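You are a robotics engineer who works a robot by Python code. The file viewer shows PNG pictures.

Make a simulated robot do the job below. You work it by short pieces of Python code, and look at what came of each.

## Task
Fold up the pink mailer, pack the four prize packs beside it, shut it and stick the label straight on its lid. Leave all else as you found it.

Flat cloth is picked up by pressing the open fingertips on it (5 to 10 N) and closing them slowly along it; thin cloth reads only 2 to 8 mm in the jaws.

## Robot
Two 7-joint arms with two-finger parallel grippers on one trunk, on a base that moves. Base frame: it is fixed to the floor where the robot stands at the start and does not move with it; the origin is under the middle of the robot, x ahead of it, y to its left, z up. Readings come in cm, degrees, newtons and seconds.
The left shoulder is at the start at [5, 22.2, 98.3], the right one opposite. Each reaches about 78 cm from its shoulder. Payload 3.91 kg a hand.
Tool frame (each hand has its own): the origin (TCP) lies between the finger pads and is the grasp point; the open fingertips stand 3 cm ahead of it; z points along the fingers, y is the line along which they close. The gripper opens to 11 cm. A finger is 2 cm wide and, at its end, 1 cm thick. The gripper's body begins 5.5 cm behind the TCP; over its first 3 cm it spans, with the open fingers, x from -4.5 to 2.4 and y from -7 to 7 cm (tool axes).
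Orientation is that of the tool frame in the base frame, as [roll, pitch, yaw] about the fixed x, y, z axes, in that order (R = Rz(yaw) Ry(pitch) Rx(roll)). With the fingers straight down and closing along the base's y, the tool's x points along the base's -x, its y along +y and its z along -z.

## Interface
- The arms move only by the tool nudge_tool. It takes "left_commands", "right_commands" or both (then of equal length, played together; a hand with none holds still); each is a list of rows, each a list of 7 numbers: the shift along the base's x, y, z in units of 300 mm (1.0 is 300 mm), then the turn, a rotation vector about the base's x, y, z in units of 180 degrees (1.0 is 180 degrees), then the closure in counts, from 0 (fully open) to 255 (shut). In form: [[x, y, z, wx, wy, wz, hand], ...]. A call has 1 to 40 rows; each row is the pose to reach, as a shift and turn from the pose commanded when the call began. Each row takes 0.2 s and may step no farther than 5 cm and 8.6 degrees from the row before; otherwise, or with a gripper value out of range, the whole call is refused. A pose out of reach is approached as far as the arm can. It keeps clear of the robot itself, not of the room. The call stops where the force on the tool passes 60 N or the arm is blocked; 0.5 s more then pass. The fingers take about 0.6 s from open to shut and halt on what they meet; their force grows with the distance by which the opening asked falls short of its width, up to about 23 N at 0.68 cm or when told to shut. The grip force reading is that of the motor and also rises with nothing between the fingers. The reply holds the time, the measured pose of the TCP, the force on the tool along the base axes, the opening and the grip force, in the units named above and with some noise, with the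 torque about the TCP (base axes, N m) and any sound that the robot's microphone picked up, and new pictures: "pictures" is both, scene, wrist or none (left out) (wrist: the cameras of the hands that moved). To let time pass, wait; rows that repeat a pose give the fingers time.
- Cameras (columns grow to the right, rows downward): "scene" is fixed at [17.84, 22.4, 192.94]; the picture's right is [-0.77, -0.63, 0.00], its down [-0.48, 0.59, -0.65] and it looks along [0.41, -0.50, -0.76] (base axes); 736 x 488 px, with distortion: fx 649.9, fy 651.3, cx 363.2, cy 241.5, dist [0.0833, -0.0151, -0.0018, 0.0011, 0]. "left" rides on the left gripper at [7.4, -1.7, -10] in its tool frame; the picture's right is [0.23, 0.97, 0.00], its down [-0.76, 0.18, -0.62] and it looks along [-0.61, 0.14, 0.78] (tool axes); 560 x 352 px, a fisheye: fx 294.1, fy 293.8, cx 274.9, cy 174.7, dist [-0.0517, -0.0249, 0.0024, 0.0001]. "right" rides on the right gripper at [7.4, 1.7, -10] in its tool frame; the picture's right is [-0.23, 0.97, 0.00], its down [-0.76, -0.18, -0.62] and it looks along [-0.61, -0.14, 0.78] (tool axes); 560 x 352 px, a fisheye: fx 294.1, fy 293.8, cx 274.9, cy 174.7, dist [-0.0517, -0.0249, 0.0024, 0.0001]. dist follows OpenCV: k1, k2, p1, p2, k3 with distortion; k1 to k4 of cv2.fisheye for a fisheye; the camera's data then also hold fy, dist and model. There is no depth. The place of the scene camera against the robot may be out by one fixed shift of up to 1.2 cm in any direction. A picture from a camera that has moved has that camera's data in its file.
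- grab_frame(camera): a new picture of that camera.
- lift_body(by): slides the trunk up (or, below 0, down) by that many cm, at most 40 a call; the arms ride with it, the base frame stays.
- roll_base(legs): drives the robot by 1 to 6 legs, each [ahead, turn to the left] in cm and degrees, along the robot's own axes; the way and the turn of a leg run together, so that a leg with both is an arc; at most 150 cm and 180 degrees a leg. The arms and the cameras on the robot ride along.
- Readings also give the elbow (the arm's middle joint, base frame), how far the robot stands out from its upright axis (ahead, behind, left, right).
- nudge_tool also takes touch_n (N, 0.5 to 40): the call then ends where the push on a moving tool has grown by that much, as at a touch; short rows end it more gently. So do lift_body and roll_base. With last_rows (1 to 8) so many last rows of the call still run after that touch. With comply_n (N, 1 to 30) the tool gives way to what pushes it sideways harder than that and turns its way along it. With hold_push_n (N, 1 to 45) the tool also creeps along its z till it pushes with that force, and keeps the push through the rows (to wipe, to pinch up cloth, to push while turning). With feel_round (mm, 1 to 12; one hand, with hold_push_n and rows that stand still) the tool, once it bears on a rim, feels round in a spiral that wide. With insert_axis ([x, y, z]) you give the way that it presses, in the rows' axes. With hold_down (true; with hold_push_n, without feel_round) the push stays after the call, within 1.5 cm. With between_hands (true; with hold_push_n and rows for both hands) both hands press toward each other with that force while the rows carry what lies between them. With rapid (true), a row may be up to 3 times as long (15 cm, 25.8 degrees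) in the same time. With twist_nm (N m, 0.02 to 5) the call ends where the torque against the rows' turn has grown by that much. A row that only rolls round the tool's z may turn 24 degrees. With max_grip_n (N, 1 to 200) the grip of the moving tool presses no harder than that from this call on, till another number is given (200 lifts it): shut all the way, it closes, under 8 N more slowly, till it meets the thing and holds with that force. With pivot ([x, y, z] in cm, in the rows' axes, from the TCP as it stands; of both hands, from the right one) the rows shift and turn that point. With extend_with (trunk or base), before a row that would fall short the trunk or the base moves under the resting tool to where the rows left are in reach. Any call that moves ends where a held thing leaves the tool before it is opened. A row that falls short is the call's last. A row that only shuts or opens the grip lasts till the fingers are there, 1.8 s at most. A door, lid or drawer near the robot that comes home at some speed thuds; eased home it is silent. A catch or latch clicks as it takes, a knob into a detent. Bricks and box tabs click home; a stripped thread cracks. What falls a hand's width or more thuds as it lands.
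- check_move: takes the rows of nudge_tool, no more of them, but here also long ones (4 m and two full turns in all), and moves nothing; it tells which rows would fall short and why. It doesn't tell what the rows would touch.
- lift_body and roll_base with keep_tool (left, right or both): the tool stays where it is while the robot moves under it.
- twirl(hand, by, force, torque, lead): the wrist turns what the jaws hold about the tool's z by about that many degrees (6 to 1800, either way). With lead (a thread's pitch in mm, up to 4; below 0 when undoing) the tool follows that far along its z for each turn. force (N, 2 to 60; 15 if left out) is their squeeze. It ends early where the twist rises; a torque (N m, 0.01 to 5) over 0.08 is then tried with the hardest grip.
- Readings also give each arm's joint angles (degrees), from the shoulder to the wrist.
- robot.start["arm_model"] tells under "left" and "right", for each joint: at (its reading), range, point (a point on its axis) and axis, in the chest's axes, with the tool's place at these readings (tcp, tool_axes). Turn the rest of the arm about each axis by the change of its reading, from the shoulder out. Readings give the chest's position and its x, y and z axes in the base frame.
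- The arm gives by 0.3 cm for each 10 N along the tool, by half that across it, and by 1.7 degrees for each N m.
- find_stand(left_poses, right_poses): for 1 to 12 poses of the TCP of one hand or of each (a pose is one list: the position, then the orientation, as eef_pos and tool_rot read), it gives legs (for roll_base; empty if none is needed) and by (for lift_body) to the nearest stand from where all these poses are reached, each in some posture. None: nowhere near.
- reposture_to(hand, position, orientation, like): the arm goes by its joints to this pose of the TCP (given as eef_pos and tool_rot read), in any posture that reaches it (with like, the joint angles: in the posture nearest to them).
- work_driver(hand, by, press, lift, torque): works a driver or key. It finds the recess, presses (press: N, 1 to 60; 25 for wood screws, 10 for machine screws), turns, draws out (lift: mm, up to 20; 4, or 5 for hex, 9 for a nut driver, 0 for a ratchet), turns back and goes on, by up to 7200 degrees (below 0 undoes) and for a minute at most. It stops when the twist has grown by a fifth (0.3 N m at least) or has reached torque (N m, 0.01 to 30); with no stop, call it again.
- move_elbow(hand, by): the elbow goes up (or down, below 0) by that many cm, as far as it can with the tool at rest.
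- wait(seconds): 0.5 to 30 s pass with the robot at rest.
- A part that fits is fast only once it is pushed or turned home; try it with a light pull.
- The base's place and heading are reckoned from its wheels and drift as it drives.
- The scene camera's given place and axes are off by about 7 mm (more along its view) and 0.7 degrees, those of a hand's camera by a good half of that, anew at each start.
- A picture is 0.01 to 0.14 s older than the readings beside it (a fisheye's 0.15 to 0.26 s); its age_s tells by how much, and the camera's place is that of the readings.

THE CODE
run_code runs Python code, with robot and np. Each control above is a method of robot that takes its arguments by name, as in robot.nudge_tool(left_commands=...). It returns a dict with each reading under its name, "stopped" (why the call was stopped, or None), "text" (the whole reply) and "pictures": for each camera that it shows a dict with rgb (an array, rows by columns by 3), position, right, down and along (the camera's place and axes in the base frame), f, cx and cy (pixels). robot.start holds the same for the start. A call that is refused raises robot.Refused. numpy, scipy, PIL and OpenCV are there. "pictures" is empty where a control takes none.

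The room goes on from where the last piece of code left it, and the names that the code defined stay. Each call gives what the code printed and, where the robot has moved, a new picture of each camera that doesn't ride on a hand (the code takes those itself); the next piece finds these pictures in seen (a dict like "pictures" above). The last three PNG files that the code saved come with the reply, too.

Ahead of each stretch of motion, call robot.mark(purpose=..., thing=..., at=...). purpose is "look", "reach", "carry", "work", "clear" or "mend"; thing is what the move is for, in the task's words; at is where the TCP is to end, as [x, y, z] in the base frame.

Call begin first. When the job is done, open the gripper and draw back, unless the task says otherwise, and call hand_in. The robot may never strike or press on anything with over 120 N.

Request:
begin()

```text
The code runs in /workdir/runs/start0.
t: 0.0
left_eef_pos: [34.05, -2.44, 89.85]
left_tool_rot: [-180.0, 0.0, 180.0]
left_wrist_force: [0.1, -0.2, 0.2]
left_ft_torque: [0.05, -0.03, -0.01]
left_opening: 10.99
left_gripper_force: 0.0
left_joint angles: [96.7, 10.6, -76.7, 103.3, -80.0, 102.5, -85.4]
left_elbow: [34.65, 25.57, 102.22]
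right_eef_pos: [28.97, -32.65, 93.47]
right_tool_rot: [179.9, 0.1, -179.9]
right_wrist_force: [0.1, 0.0, -0.2]
right_ft_torque: [-0.01, -0.01, -0.01]
right_opening: 11.03
right_gripper_force: 0.1
right_joint angles: [6.8, 114.0, 13.2, 126.8, 121.1, -91.0, 38.4]
right_elbow: [5.24, -49.35, 110.98]
trunk travel left (down, up): [-22.5, 25.7]
robot x, y, heading: [-0.0, 0.5, 0.1]
stands out: [40.3, 29.3, 31.2, 56.6]
chest position: [0.08, -0.01, 98.27]
chest axes: [[1.0, 0.0, 0.0], [0.0, 1.0, 0.0], [0.0, 0.0, 1.0]]
at 0 s; pictures: scene
```

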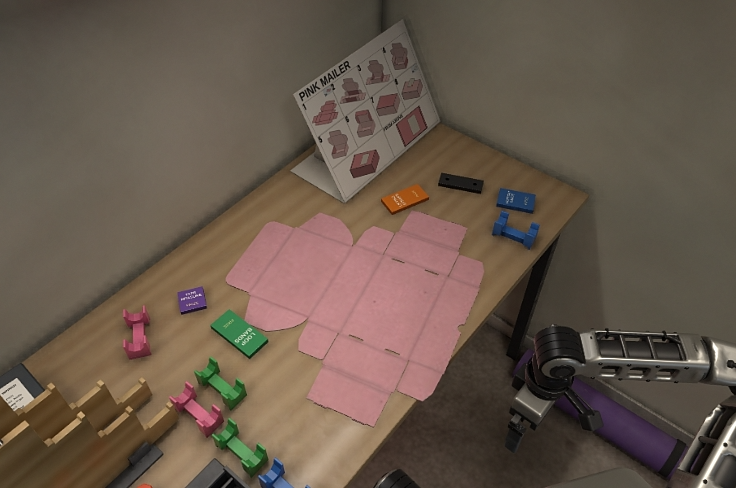

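```python
import numpy as np, cv2
from PIL import Image
print(robot.start.keys())
for k,v in robot.start.items():
    if k not in ('pictures',): print(k, v)
p=robot.start['pictures']
for k in p: print(k, {kk:(vv if kk!='rgb' else vv.shape) for kk,vv in p[k].items()})
im=p['scene']['rgb']
Image.fromarray(im).resize((736*2,488*2),Image.LANCZOS).save('scene0.png')
for c in ('left','right'):
    r=robot.grab_frame(camera=c)
    print(type(r), r.keys())
    d=r['pictures'][c]
    print({kk:(vv if kk!='rgb' else vv.shape) for kk,vv in d.items()})
    Image.fromarray(d['rgb']).resize((1120,704),Image.LANCZOS).save(c+'0.png')
```

```text
dict_keys(['stopped', 'text', 't', 'left_eef_pos', 'left_tool_rot', 'left_wrist_force', 'left_ft_torque', 'left_opening', 'left_gripper_force', 'left_joint angles', 'left_elbow', 'right_eef_pos', 'right_tool_rot', 'right_wrist_force', 'right_ft_torque', 'right_opening', 'right_gripper_force', 'right_joint angles', 'right_elbow', 'trunk travel left (down, up)', 'robot x, y, heading', 'stands out', 'chest position', 'chest axes', 'pictures', 'arm_model'])
stopped None
text t: 0.0
left_eef_pos: [34.05, -2.44, 89.85]
left_tool_rot: [-180.0, 0.0, 180.0]
left_wrist_force: [0.1, -0.2, 0.2]
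left_ft_torque: [0.05, -0.03, -0.01]
left_opening: 10.99
left_gripper_force: 0.0
left_joint angles: [96.7, 10.6, -76.7, 103.3, -80.0, 102.5, -85.4]
left_elbow: [34.65, 25.57, 102.22]
right_eef_pos: [28.97, -32.65, 93.47]
right_tool_rot: [179.9, 0.1, -179.9]
right_wrist_force: [0.1, 0.0, -0.2]
right_ft_torque: [-0.01, -0.01, -0.01]
right_opening: 11.03
right_gripper_force: 0.1
right_joint angles: [6.8, 114.0, 13.2, 126.8, 121.1, -91.0, 38.4]
right_elbow: [5.24, -49.35, 110.98]
trunk travel left (down, up): [-22.5, 25.7]
robot x, y, heading: [-0.0, 0.5, 0.1]
stands out: [40.3, 29.3, 31.2, 56.6]
chest position: [0.08, -0.01, 98.27]
chest axes: [[1.0, 0.0, 0.0], [0.0, 1.0, 0.0], [0.0, 0.0, 1.0]]
t 0.0
left_eef_pos [34.05, -2.44, 89.85]
left_tool_rot [-180.0, 0.0, 180.0]
left_wrist_force [0.1, -0.2, 0.2]
left_ft_torque [0.05, -0.03, -0.01]
left_opening 10.99
left_gripper_force 0.0
left_joint angles [96.7, 10.6, -76.7, 103.3, -80.0, 102.5, -85.4]
left_elbow [34.65, 25.57, 102.22]
right_eef_pos [28.97, -32.65, 93.47]
right_tool_rot [179.9, 0.1, -179.9]
right_wrist_force [0.1, 0.0, -0.2]
right_ft_torque [-0.01, -0.01, -0.01]
right_opening 11.03
right_gripper_force 0.1
right_joint angles [6.8, 114.0, 13.2, 126.8, 121.1, -91.0, 38.4]
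right_elbow [5.24, -49.35, 110.98]
trunk travel left (down, up) [-22.5, 25.7]
robot x, y, heading [-0.0, 0.5, 0.1]
stands out [40.3, 29.3, 31.2, 56.6]
chest position [0.08, -0.01, 98.27]
chest axes [[1.0, 0.0, 0.0], [0.0, 1.0, 0.0], [0.0, 0.0, 1.0]]
arm_model {'left': {'at': [96.75, 10.61, -76.7, 103.32, -79.97, 102.49, -85.39], 'range': [[-66.0, 170.0], [-23.0, 147.0], [-147.0, 147.0], [2.0, 144.0], [-164.0, 164.0], [-115.0, 115.0], [-172.0, 172.0]], 'point': [[5.0, 15.78, 0.0], [5.0, 22.22, 0.0], [13.71, 23.87, 1.03], [34.35, 25.79, 3.94], [35.6, 16.74, 6.27], [34.07, -2.32, 10.5], [34.07, -2.32, 5.0]], 'axis': [[0.0, -1.0, 0.0], [-0.1175, 0.0, 0.9931], [-0.9761, -0.1841, -0.1155], [0.1564, -0.2262, -0.9614], [0.0781, 0.9732, -0.2162], [0.9968, -0.08, -0.0002], [0.0002, -0.0001, 1.0]], 'slides': [False, False, False, False, False, False, False], 'tcp': [34.07, -2.32, -8.5], 'tool_axes': [[-1.0, -0.0004, 0.0002], [-0.0004, 1.0, 0.0001], [-0.0002, 0.0001, -1.0]]}, 'right': {'at': [6.83, 113.97, 13.2, 126.79, 121.11, -90.97, 38.43], 'range': [[-66.0, 170.0], [-23.0, 147.0], [-147.0, 147.0], [2.0, 144.0], [-164.0, 164.0], [-115.0, 115.0], [-172.0, 172.0]], 'point': [[5.0, -15.78, 0.0], [5.0, -22.22, 0.0], [4.57, -30.38, 3.6], [5.44, -49.23, 12.65], [13.71, -44.86, 13.84], [29.05, -32.69, 14.18], [29.05, -32.69, 8.68]], 'axis': [[0.0, -1.0, 0.0], [-0.9929, 0.0, -0.119], [-0.0483, -0.9138, 0.4033], [-0.3325, 0.3955, 0.8562], [0.7833, 0.6215, 0.0171], [0.6216, -0.7834, -0.0002], [0.0, 0.0002, -1.0]], 'slides': [False, False, False, False, False, False, False], 'tcp': [29.05, -32.68, -4.82], 'tool_axes': [[-1.0, 0.0, 0.0], [0.0, 1.0, 0.0002], [0.0, 0.0002, -1.0]]}}
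scene {'position': array([ 17.84,  22.4 , 192.94]), 'right': array([-0.7731, -0.6343,  0.    ]), 'down': array([-0.4847,  0.5908, -0.645 ]), 'along': array([ 0.4091, -0.4986, -0.7642]), 'f': 649.9, 'cx': 363.2, 'cy': 241.5, 'fy': 651.3, 'dist': array([ 0.0833, -0.0151, -0.0018,  0.0011,  0.    ]), 'model': 'radial', 'age_s': 0.096, 'rgb': (488, 736, 3)}
right {'position': array([ 21.8 , -31.01, 103.45]), 'right': array([ 2.274e-01,  9.739e-01, -4.000e-04]), 'down': array([ 0.7606, -0.1773,  0.6245]), 'along': array([ 0.6081, -0.1423, -0.781 ]), 'f': 294.1, 'cx': 274.9, 'cy': 174.7, 'fy': 293.8, 'dist': array([-0.0517, -0.0249,  0.0024,  0.0001]), 'model': 'fisheye', 'age_s': 0.174, 'rgb': (352, 560, 3)}
left {'position': array([26.78, -4.07, 99.78]), 'right': array([-2.283e-01,  9.736e-01,  4.000e-04]), 'down': array([0.7621, 0.1785, 0.6225]), 'along': array([ 0.6059,  0.1425, -0.7827]), 'f': 294.1, 'cx': 274.9, 'cy': 174.7, 'fy': 293.8, 'dist': array([-0.0517, -0.0249,  0.0024,  0.0001]), 'model': 'fisheye', 'age_s': 0.156, 'rgb': (352, 560, 3)}
<class 'dict'> dict_keys(['stopped', 'text', 'taken', 'pictures'])
{'position': array([26.78, -4.07, 99.78]), 'right': array([-2.283e-01,  9.736e-01,  4.000e-04]), 'down': array([0.7621, 0.1785, 0.6225]), 'along': array([ 0.6059,  0.1425, -0.7827]), 'f': 294.1, 'cx': 274.9, 'cy': 174.7, 'fy': 293.8, 'dist': array([-0.0517, -0.0249,  0.0024,  0.0001]), 'model': 'fisheye', 'age_s': 0.156, 'rgb': (352, 560, 3)}
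<class 'dict'> dict_keys(['stopped', 'text', 'taken', 'pictures'])
{'position': array([ 21.8 , -31.01, 103.45]), 'right': array([ 2.274e-01,  9.739e-01, -4.000e-04]), 'down': array([ 0.7606, -0.1773,  0.6245]), 'along': array([ 0.6081, -0.1423, -0.781 ]), 'f': 294.1, 'cx': 274.9, 'cy': 174.7, 'fy': 293.8, 'dist': array([-0.0517, -0.0249,  0.0024,  0.0001]), 'model': 'fisheye', 'age_s': 0.174, 'rgb': (352, 560, 3)}
at 0 s; pictures: scene0.png, left0.png, right0.png
```

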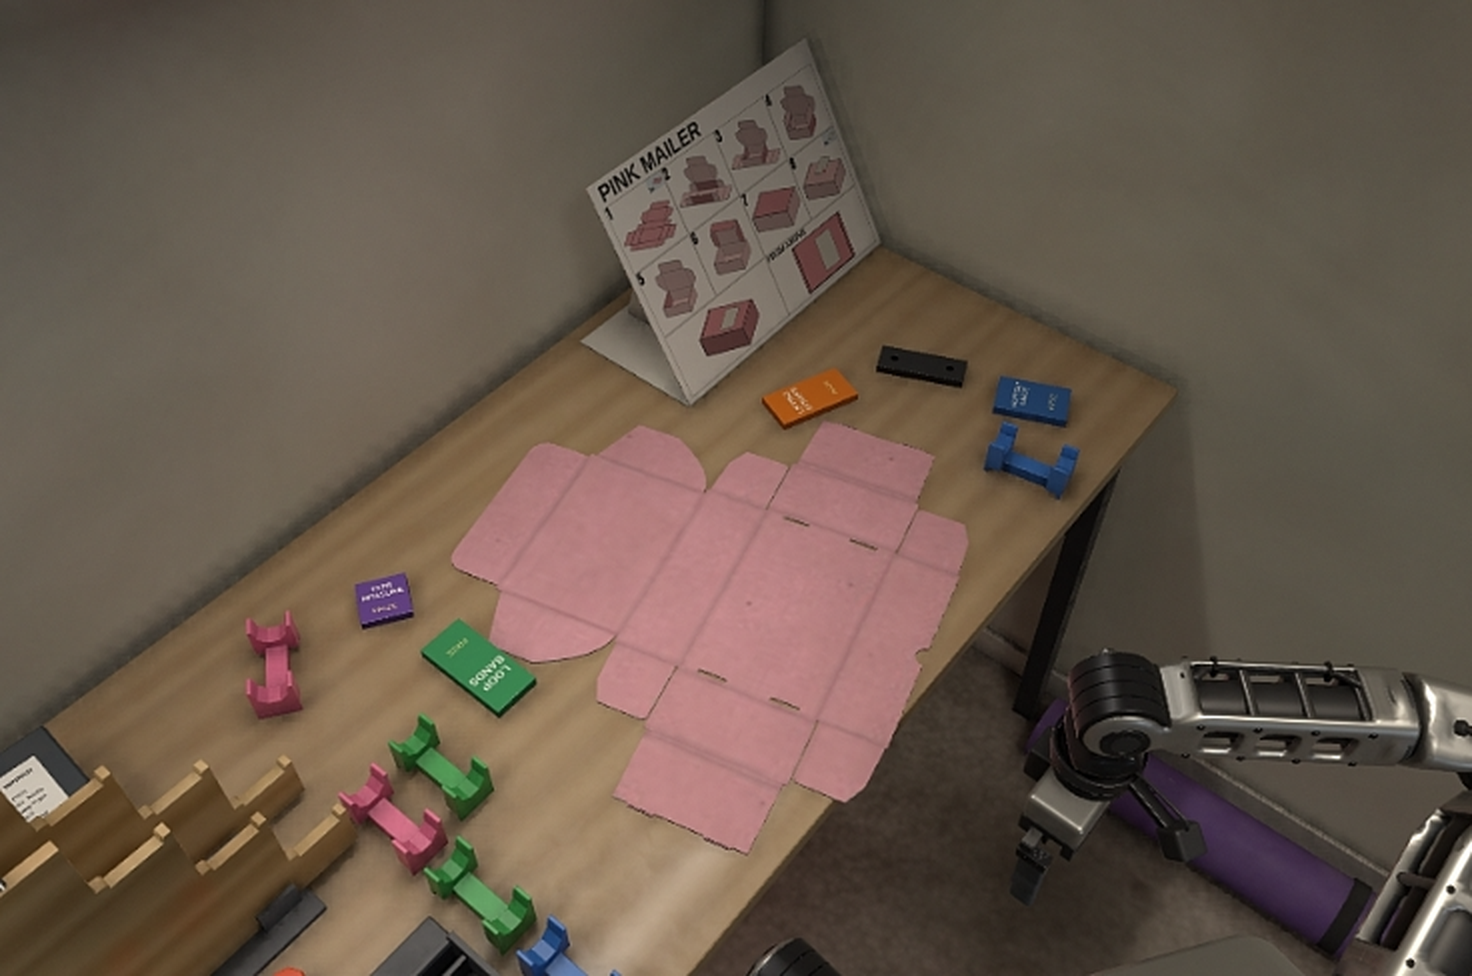

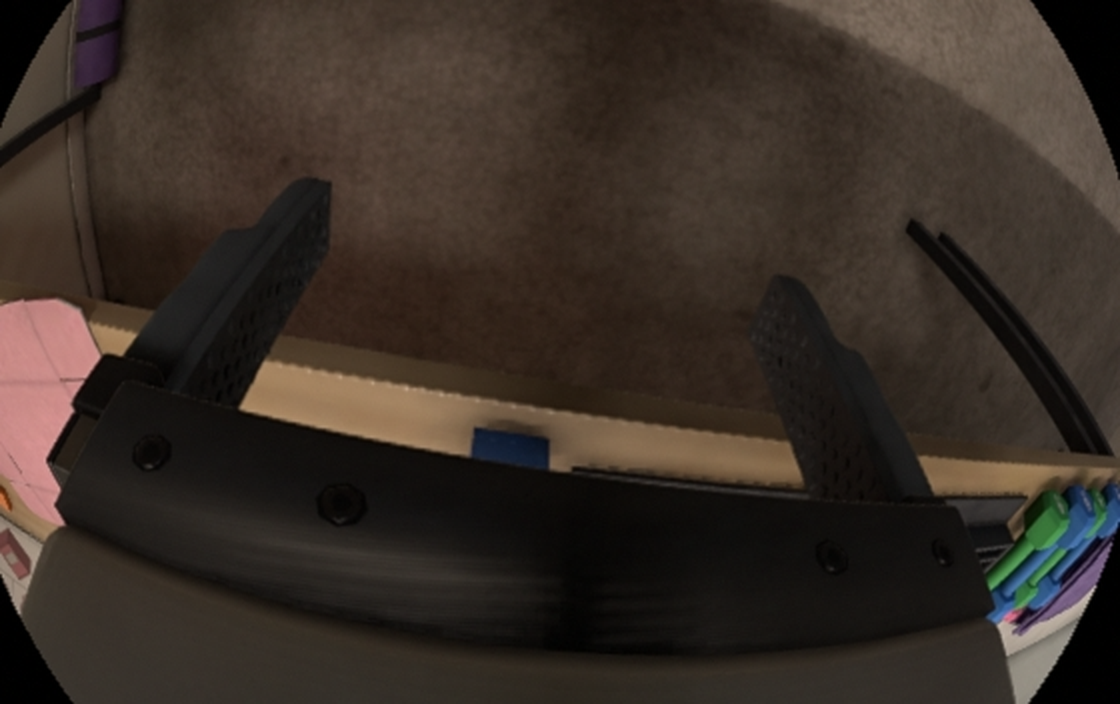

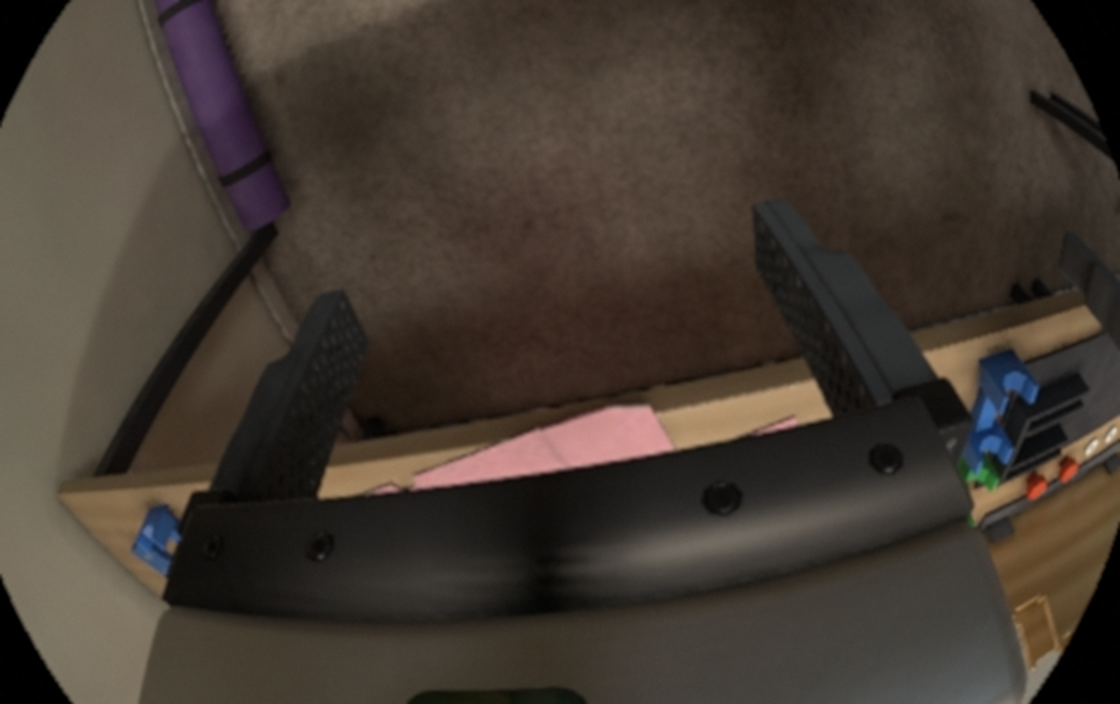

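```python
def avg(cam='scene',n=8):
    acc=None
    for i in range(n):
        d=robot.grab_frame(camera=cam)['pictures'][cam]
        acc=d['rgb'].astype(float) if acc is None else acc+d['rgb']
    d=dict(d); d['rgb']=(acc/n).round().astype(np.uint8)
    return d
S0=avg('scene',12)
def crop(d,x0,y0,x1,y1,s,name,gain=1.0):
    im=d['rgb'] if isinstance(d,dict) else d
    c=im[y0:y1,x0:x1].astype(float)*gain
    c=np.clip(c,0,255).astype(np.uint8)
    c=cv2.resize(c,None,fx=s,fy=s,interpolation=cv2.INTER_CUBIC)
    Image.fromarray(c).save(name)
src=np.float32([[293,94],[403.5,19],[441,122],[345,202]])
dst=np.float32([[0,0],[1400,0],[1400,1000],[0,1000]])
H=cv2.getPerspectiveTransform(src,dst)
w=cv2.warpPerspective(S0['rgb'],H,(1400,1000),flags=cv2.INTER_CUBIC)
Image.fromarray(np.clip(w*1.6,0,255).astype(np.uint8)).save('card.png')
crop(S0,210,190,510,440,5,'mailer.png',1.2)
crop(S0,0,270,330,488,4,'leftpart.png',1.3)
```

```text
at 0 s; pictures: card.png, mailer.png, leftpart.png
```

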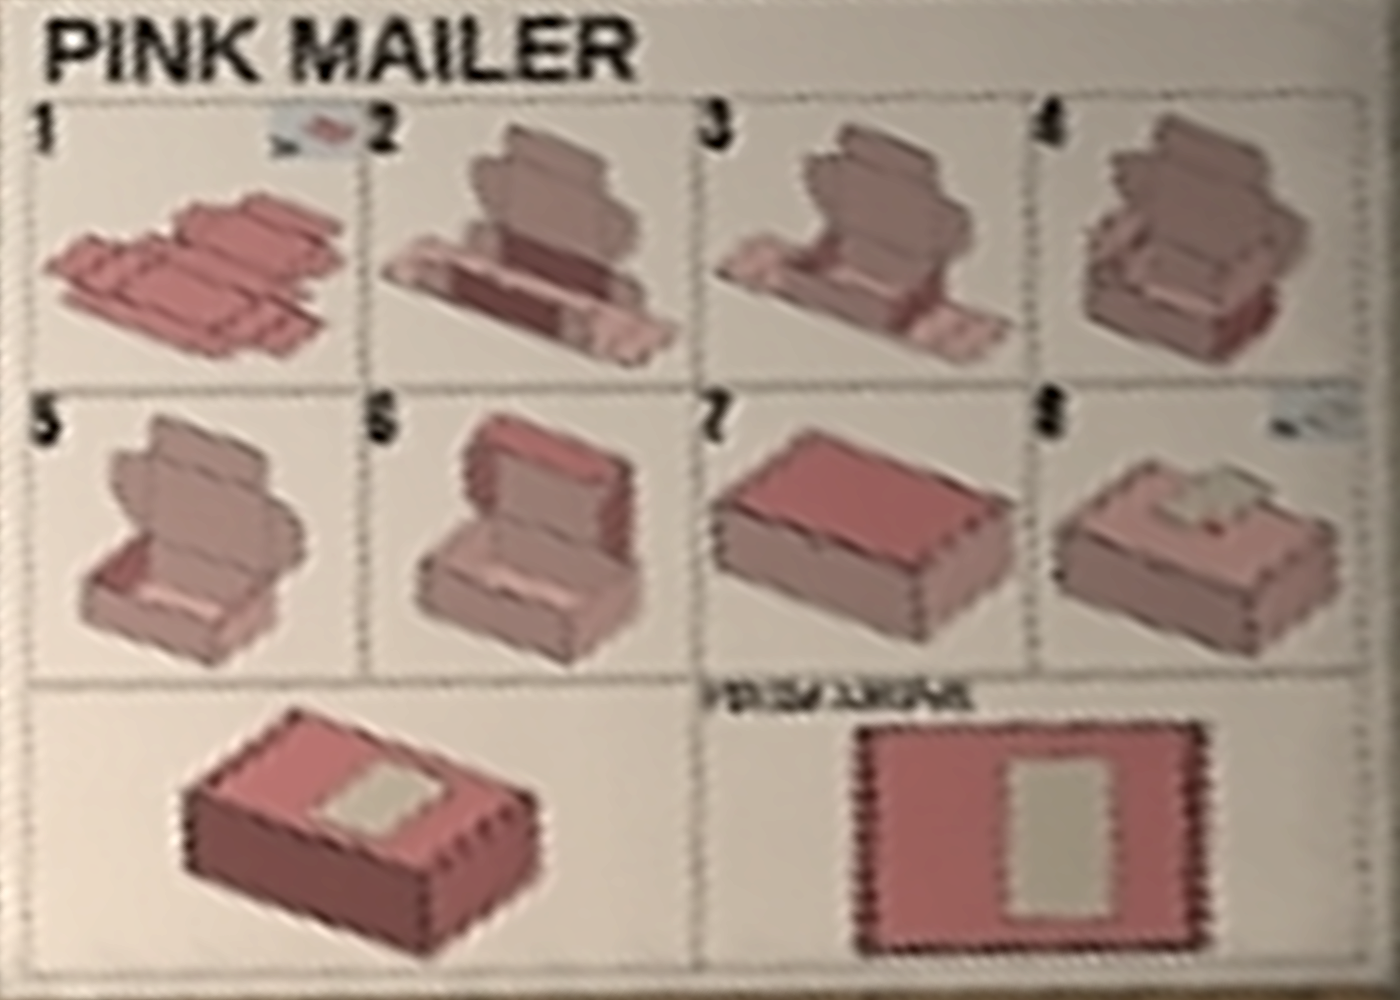

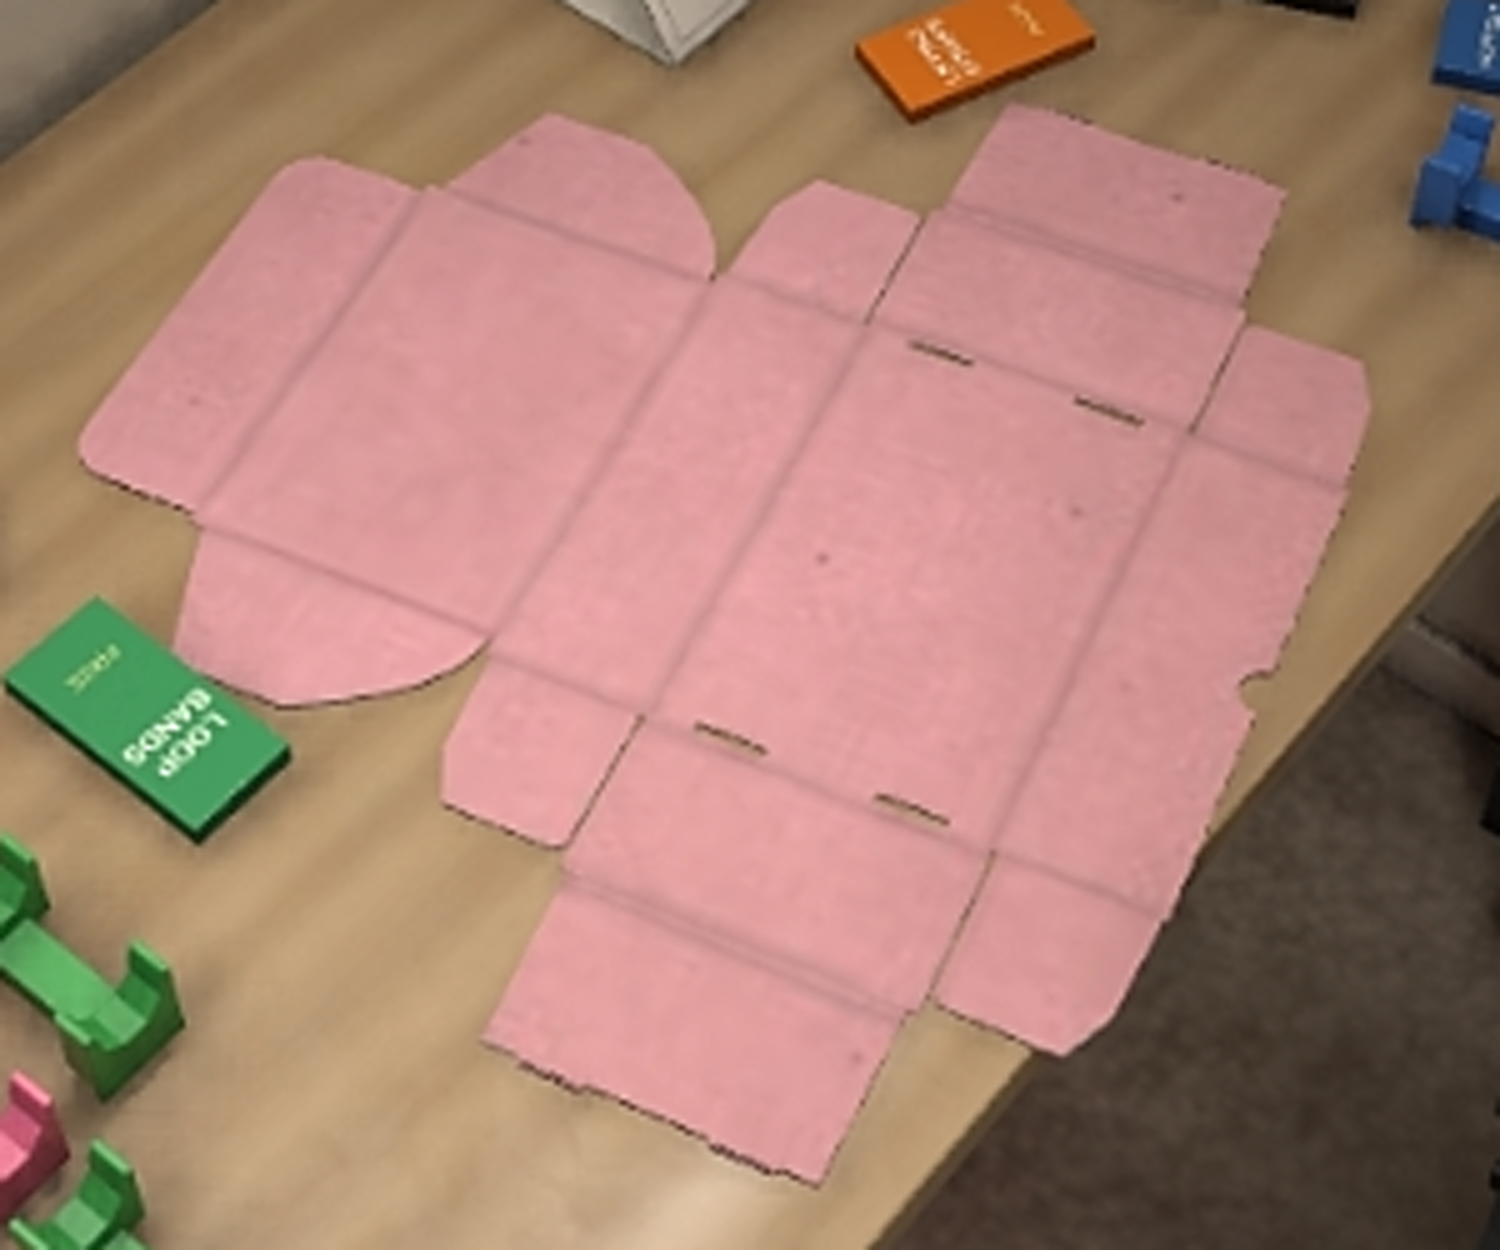

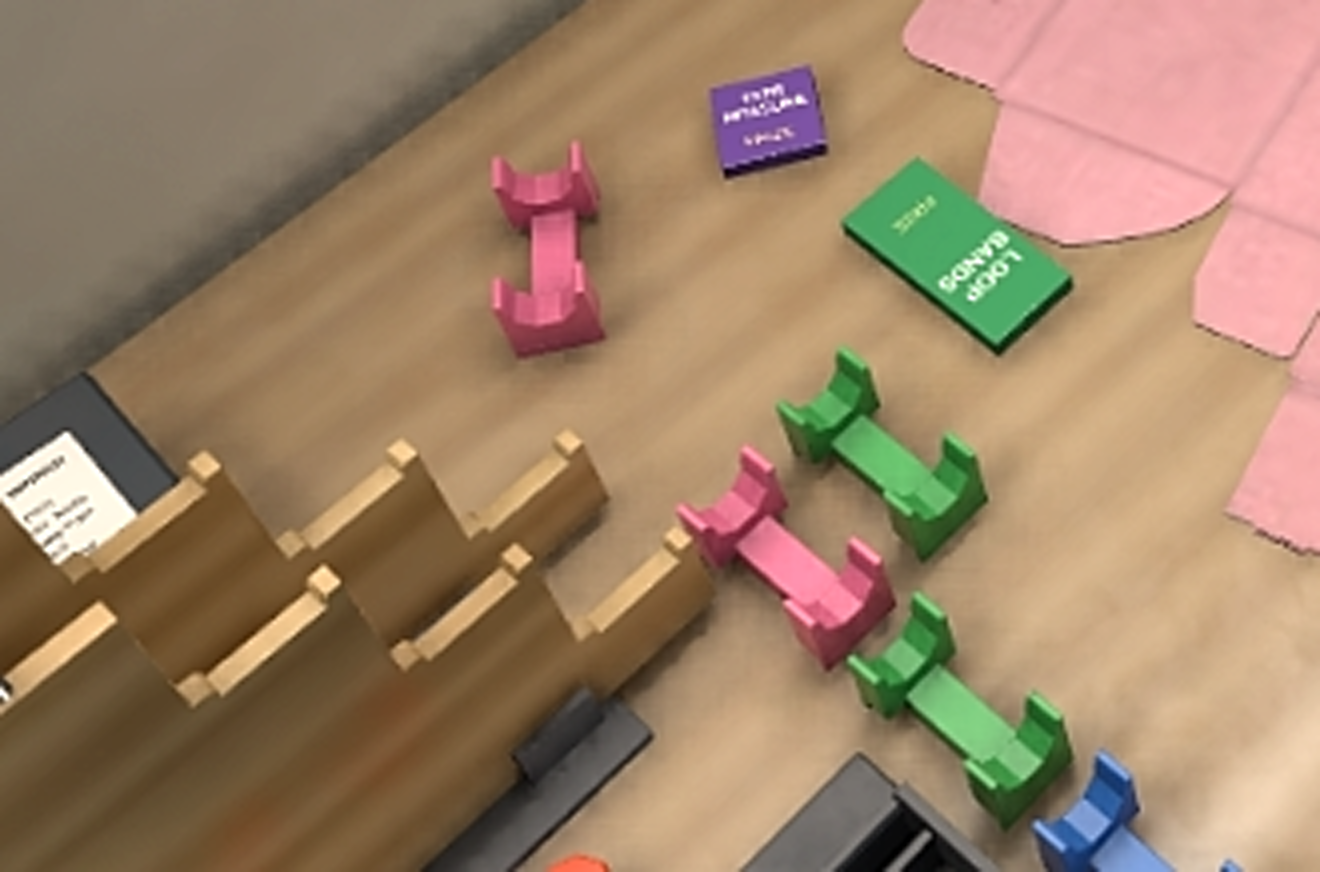

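```python
from scipy.spatial.transform import Rotation as Rot
def ray(d,u,v):
    K=np.array([[d['f'],0,d['cx']],[0,d['fy'],d['cy']],[0,0,1.]])
    pts=np.array([[[u,v]]],float)
    if d['model']=='fisheye':
        n=cv2.fisheye.undistortPoints(pts,K,np.array(d['dist'],float))[0,0]
    else:
        n=cv2.undistortPoints(pts,K,np.array(d['dist'],float))[0,0]
    r=n[0]*d['right']+n[1]*d['down']+d['along']
    return np.array(d['position'],float), r/np.linalg.norm(r)
def onz(d,u,v,z):
    o,r=ray(d,u,v); return o+r*(z-o[2])/r[2]
def proj(d,P):
    P=np.atleast_2d(np.array(P,float))-d['position']
    x=P@d['right'];y=P@d['down'];z=P@d['along']
    k=d['dist']
    if d['model']=='fisheye':
        r=np.hypot(x,y); th=np.arctan2(r,z)
        td=th*(1+k[0]*th**2+k[1]*th**4+k[2]*th**6+k[3]*th**8)
        s=td/np.maximum(r,1e-9)
        u=d['f']*x*s+d['cx']; v=d['fy']*y*s+d['cy']
        u=np.where(th>1.35,-1e4,u)
        return np.c_[u,v]
    a=x/z;b=y/z;r2=a*a+b*b
    s=1+k[0]*r2+k[1]*r2**2+k[4]*r2**3
    ad=a*s+2*k[2]*a*b+k[3]*(r2+2*a*a); bd=b*s+k[2]*(r2+2*b*b)+2*k[3]*a*b
    return np.c_[d['f']*ad+d['cx'],d['fy']*bd+d['cy']]
def tri(obs):
    A=np.zeros((3,3));b=np.zeros(3);rs=[]
    for d,u,v in obs:
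        o,r=ray(d,u,v);M=np.eye(3)-np.outer(r,r);A+=M;b+=M@o;rs.append((o,M))
    P=np.linalg.solve(A,b)
    return P.round(2),[round(float(np.linalg.norm(M@(P-o))),2) for o,M in rs]
R0=avg('right',6);L0=avg('left',6)
print('corner',tri([(S0,587.5,192),(R0,30,245)]))
print('ear',tri([(S0,423,400.5),(R0,325,203)]))
print('ear2',tri([(S0,432.5,393.5),(R0,305,203.5)]))
def ortho(d,z,x0,x1,y0,y1,s,name=None,gain=1.2,grid=5):
    # up = +x, left = +y
    W=int((y1-y0)*s);Hh=int((x1-x0)*s)
    jj,ii=np.meshgrid(np.arange(W),np.arange(Hh))
    P=np.c_[(x1-ii.ravel()/s),(y1-jj.ravel()/s),np.full(ii.size,z)]
    uv=proj(d,P).astype(np.float32)
    im=cv2.remap(d['rgb'],uv[:,0].reshape(Hh,W),uv[:,1].reshape(Hh,W),cv2.INTER_CUBIC)
    im=np.clip(im*gain,0,255).astype(np.uint8)
    if grid:
        for x in np.arange(np.ceil(x0/grid)*grid,x1,grid):
            i=int((x1-x)*s); cv2.putText(im,'%g'%x,(2,i+4),0,0.45,(255,255,0),1)
            for y in np.arange(np.ceil(y0/grid)*grid,y1,grid):
                j=int((y1-y)*s); cv2.drawMarker(im,(j,i),(0,255,255),cv2.MARKER_CROSS,5,1)
        for y in np.arange(np.ceil(y0/grid)*grid,y1,grid):
            j=int((y1-y)*s); cv2.putText(im,'%g'%y,(j-12,12),0,0.45,(255,255,0),1)
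    if name: Image.fromarray(im).save(name)
    return im
crop(R0,0,150,560,352,3,'r0c.png',1.3)
crop(L0,380,150,560,352,6,'l0c.png',1.3)
```

```text
corner (array([ 48.05, -98.05,  78.37]), [1.46, 1.46])
ear (array([ 45.83, -29.92,  78.53]), [1.04, 1.04])
ear2 (array([ 45.17, -32.19,  78.75]), [1.04, 1.04])
at 0 s; pictures: r0c.png, l0c.png
```

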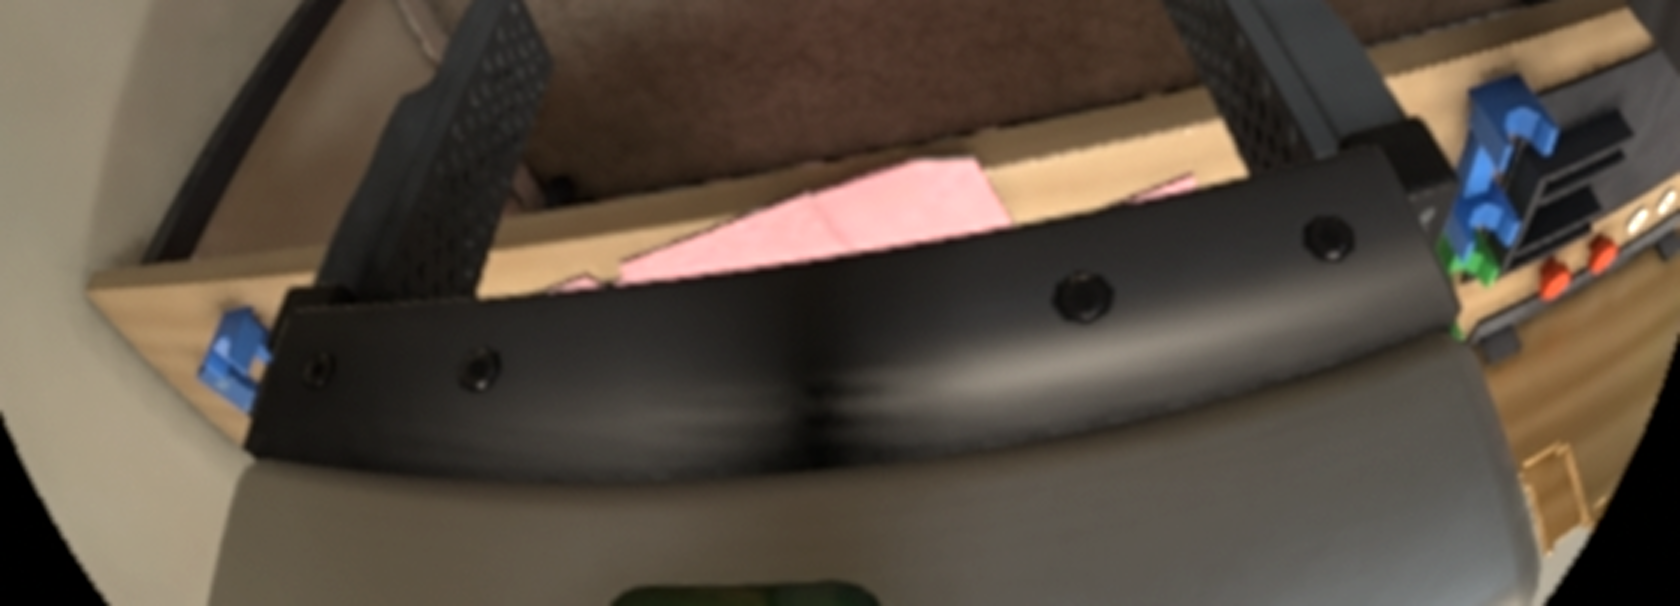

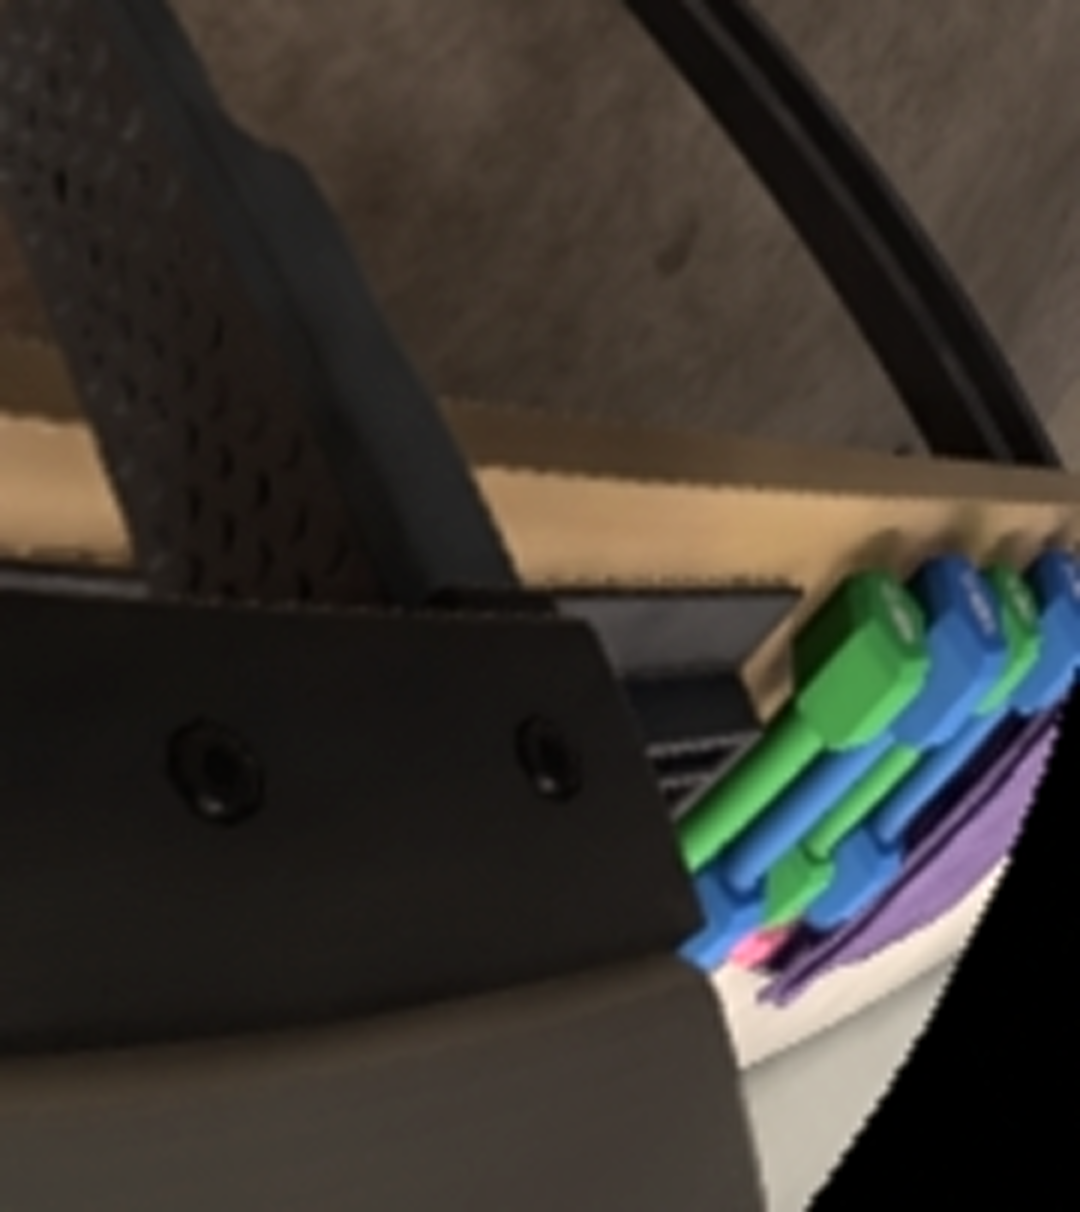

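```python
ortho(S0,78.3,35,115,-105,25,11,'map.png')
crop(S0,0,350,70,440,12,'lab.png',1.2)
crop(S0,370,160,560,260,8,'rightpart.png',1.2)
```

```text
at 0 s; pictures: map.png, lab.png, rightpart.png
```

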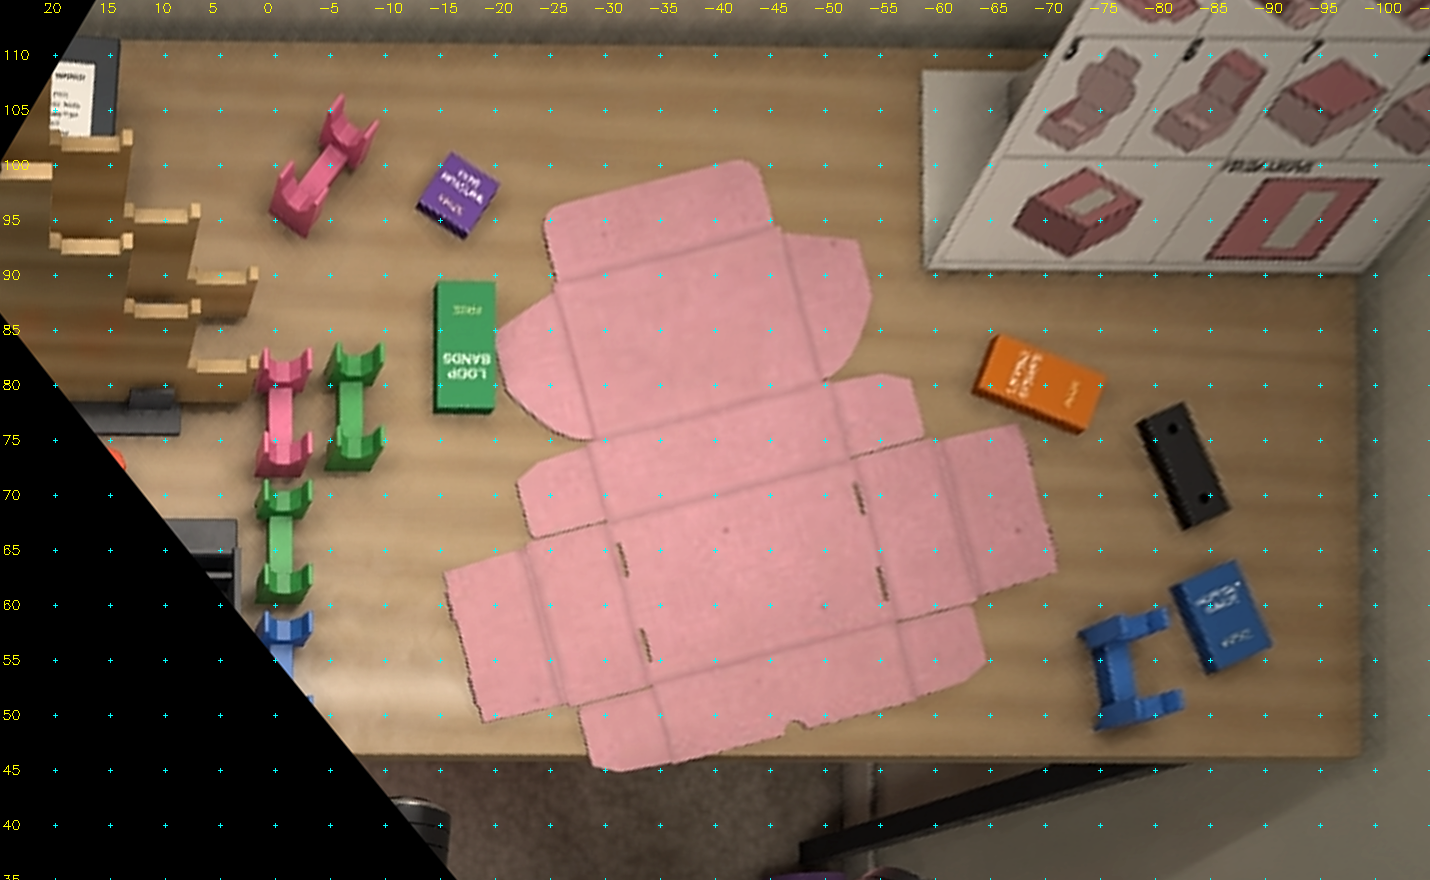

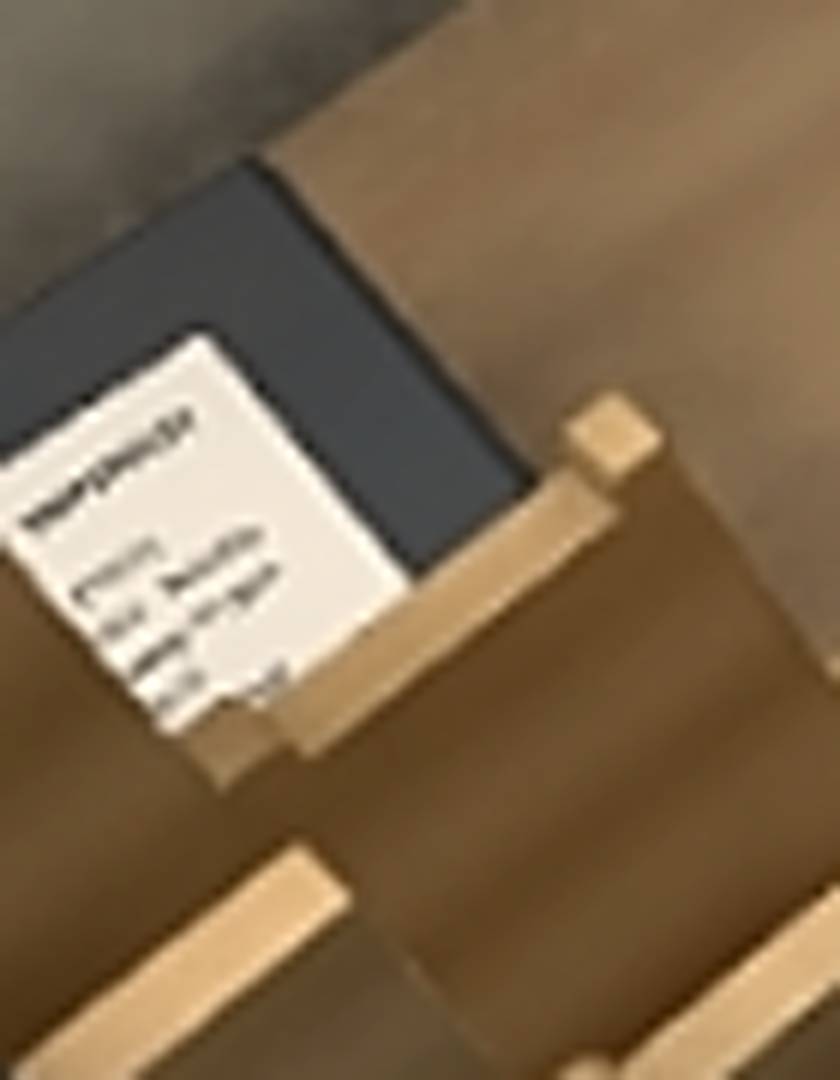

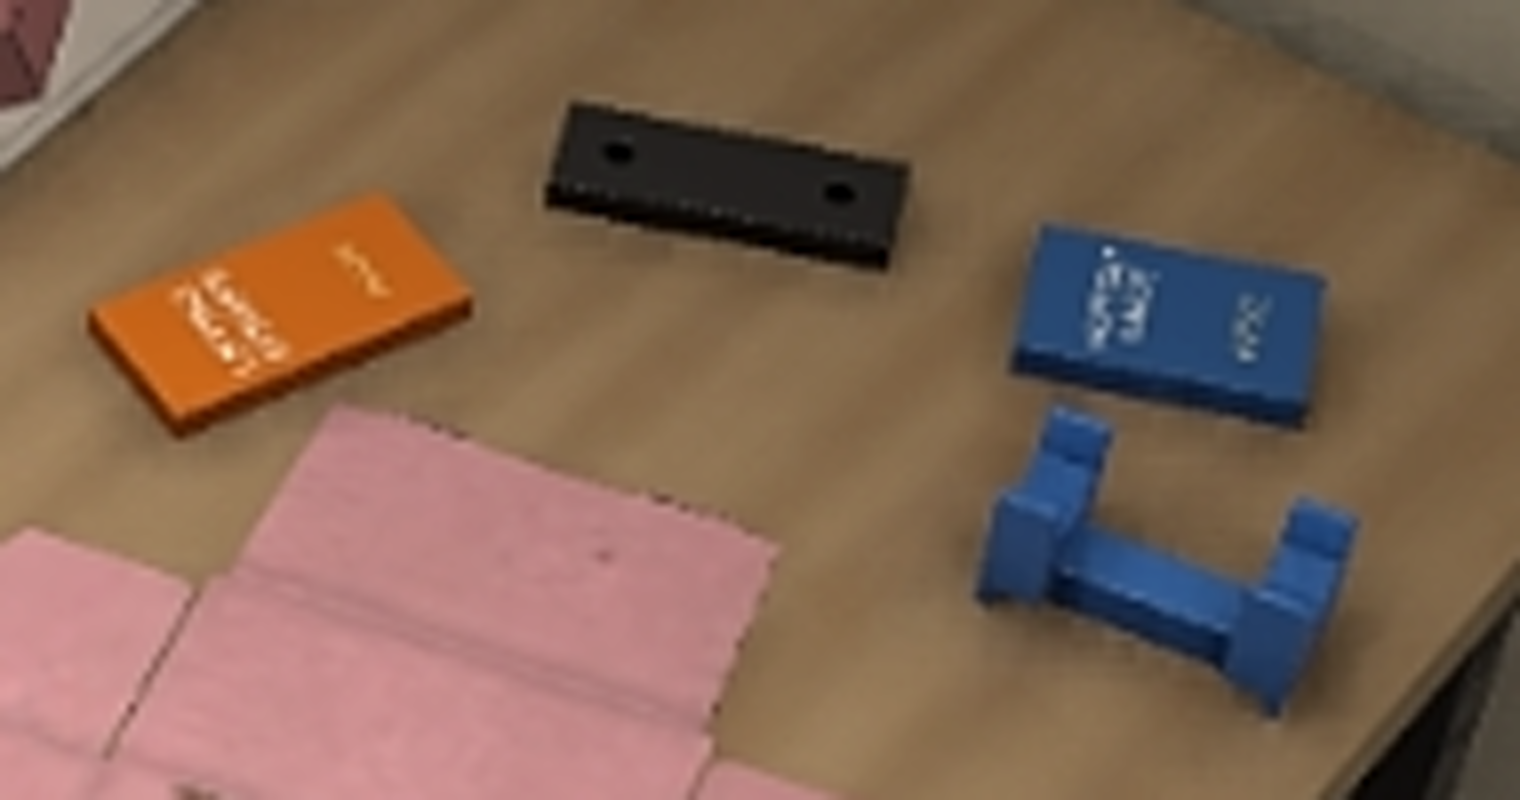

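```python
AM=robot.start['arm_model']
def fk(side,q,full=False):
    m=AM[side];R=np.eye(3);t=np.zeros(3);pts=[];axs=[]
    for i in range(7):
        a=np.array(m['axis'][i],float);a/=np.linalg.norm(a);p=np.array(m['point'][i],float)
        pts.append(R@p+t);axs.append(R@a)
        Ri=Rot.from_rotvec(a*np.radians(q[i]-m['at'][i])).as_matrix()
        t=R@(p-Ri@p)+t;R=R@Ri
    P=R@np.array(m['tcp'])+t;Rt=R@np.array(m['tool_axes']).T
    return (P,Rt,np.array(pts),np.array(axs)) if full else (P,Rt)
for s in ('left','right'):
    P,Rt,pts,axs=fk(s,robot.start[s+'_joint angles'],True)
    print(s,P.round(2),pts.round(1).tolist())
    print(np.linalg.norm(pts[3]-pts[1]),np.linalg.norm(pts[5]-pts[3]),np.linalg.norm(P-pts[5]))
    P,Rt,pts,axs=fk(s,[0,0,0,0,0,0,0],True); print('zero',P.round(1),Rt.round(2).tolist(),pts.round(1).tolist())
# blank key points from the 5x crop (offset 210,190)
kp={'BL':(647,716),'BR':(868,322),'FR':(1191,431),'FL':(993,848),'FWL':(1169,918),'FWR':(1348,490),'H3L':(490,638),'H3R':(714,277),
'H4L':(196,516),'H4R':(424,188),'ILF':(820,1185),'ILB':(484,1041),'IRB':(1011,103),'IRF':(1288,191),'EFLa':(1065,1055),'EFLb':(933,1001),'EBLa':(563,847),'EBLb':(443,803),
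'SLB':(563,874),'SLF':(920,1011),'SRB':(933,210),'SRF':(1245,314)}
KP={k:onz(S0,210+(u+.5)/5-.5,190+(v+.5)/5-.5,78.3) for k,(u,v) in kp.items()}
c=(KP['FL']+KP['FR'])/2; vv=KP['FL']-KP['FR']+KP['BL']-KP['BR'];vv/=np.linalg.norm(vv);uu=np.array([vv[1],-vv[0],0])
print(c,np.degrees(np.arctan2(uu[1],uu[0])))
for k in KP: print(k,KP[k].round(1),round((KP[k]-c)@uu,2),round((KP[k]-c)@vv,2))
print(robot.find_stand(left_poses=[[96,-16,81.5,180,0,180]]))
```

```text
left [34.08 -2.32 -8.52] [[5.0, 15.8, 0.0], [5.0, 22.2, 0.0], [13.7, 23.9, 1.0], [34.4, 25.8, 3.9], [35.6, 16.7, 6.2], [34.1, -2.3, 10.5], [34.1, -2.3, 5.0]]
29.827688478995487 28.86666084643739 19.000000000000007
zero [  5.   22.2 -77.6] [[-1.0, -0.0, 0.0], [-0.0, 1.0, -0.0], [-0.0, -0.0, -1.0]] [[5.0, 15.8, 0.0], [5.0, 22.2, 0.0], [5.0, 22.2, -8.9], [7.0, 22.2, -29.8], [5.0, 22.2, -39.0], [5.0, 22.2, -58.6], [5.0, 22.2, -64.1]]
right [ 29.04 -32.69  -4.83] [[5.0, -15.8, 0.0], [5.0, -22.2, 0.0], [4.6, -30.4, 3.6], [5.4, -49.2, 12.7], [13.7, -44.9, 13.8], [29.1, -32.7, 14.2], [29.0, -32.7, 8.7]]
29.82878140320185 28.867708556503324 19.000002631578834
zero [  5.  -22.2 -77.6] [[-1.0, -0.0, -0.0], [-0.0, 1.0, 0.0], [0.0, 0.0, -1.0]] [[5.0, -15.8, 0.0], [5.0, -22.2, 0.0], [5.0, -22.2, -8.9], [7.0, -22.2, -29.8], [5.0, -22.2, -39.0], [5.0, -22.2, -58.6], [5.0, -22.2, -64.1]]
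[ 55.64410922 -45.46826481  78.3       ] 14.638052401737156
BL [ 67.5 -30.2  78.3] 15.3 11.76
BR [ 73.3 -52.4  78.3] 15.37 -11.19
FR [ 58.5 -56.6  78.3] -0.04 -11.48
FL [ 52.8 -34.3  78.3] 0.04 11.48
FWL [ 45.6 -36.3  78.3] -7.39 11.45
FWR [ 51.4 -58.3  78.3] -7.3 -11.31
H3L [ 75.1 -28.9  78.3] 22.97 11.08
H3R [ 80.5 -50.   78.3] 22.87 -10.67
H4L [ 89.1 -25.5  78.3] 37.44 10.83
H4R [ 94.5 -45.5  78.3] 37.57 -9.88
ILF [ 49.3 -19.   78.3] 0.56 27.24
ILB [ 62.8 -15.3  78.3] 14.59 27.36
IRB [ 76.4 -67.4  78.3] 14.55 -26.46
IRF [ 63.  -71.1  78.3] 0.66 -26.65
EFLa [ 45.3 -28.9  78.3] -5.79 18.59
EFLb [ 50.6 -27.5  78.3] -0.37 18.64
EBLa [ 66.1 -23.5  78.3] 15.66 18.64
EBLb [ 71.2 -21.9  78.3] 20.98 18.87
SLB [ 65.3 -22.6  78.3] 15.11 19.72
SLF [ 50.7 -26.9  78.3] -0.08 19.24
SRB [ 75.2 -59.6  78.3] 15.31 -18.63
SRF [ 60.4 -63.6  78.3] 0.02 -18.78
{'stopped': None, 'text': 'legs: [[0.0, -31.0], [43.73, 0.0], [0.0, 1.0]]\nby: -10.0', 'legs': [[0.0, -31.0], [43.73, 0.0], [0.0, 1.0]], 'by': -10.0, 'pictures': {}}
at 0 s; pictures: scene
```

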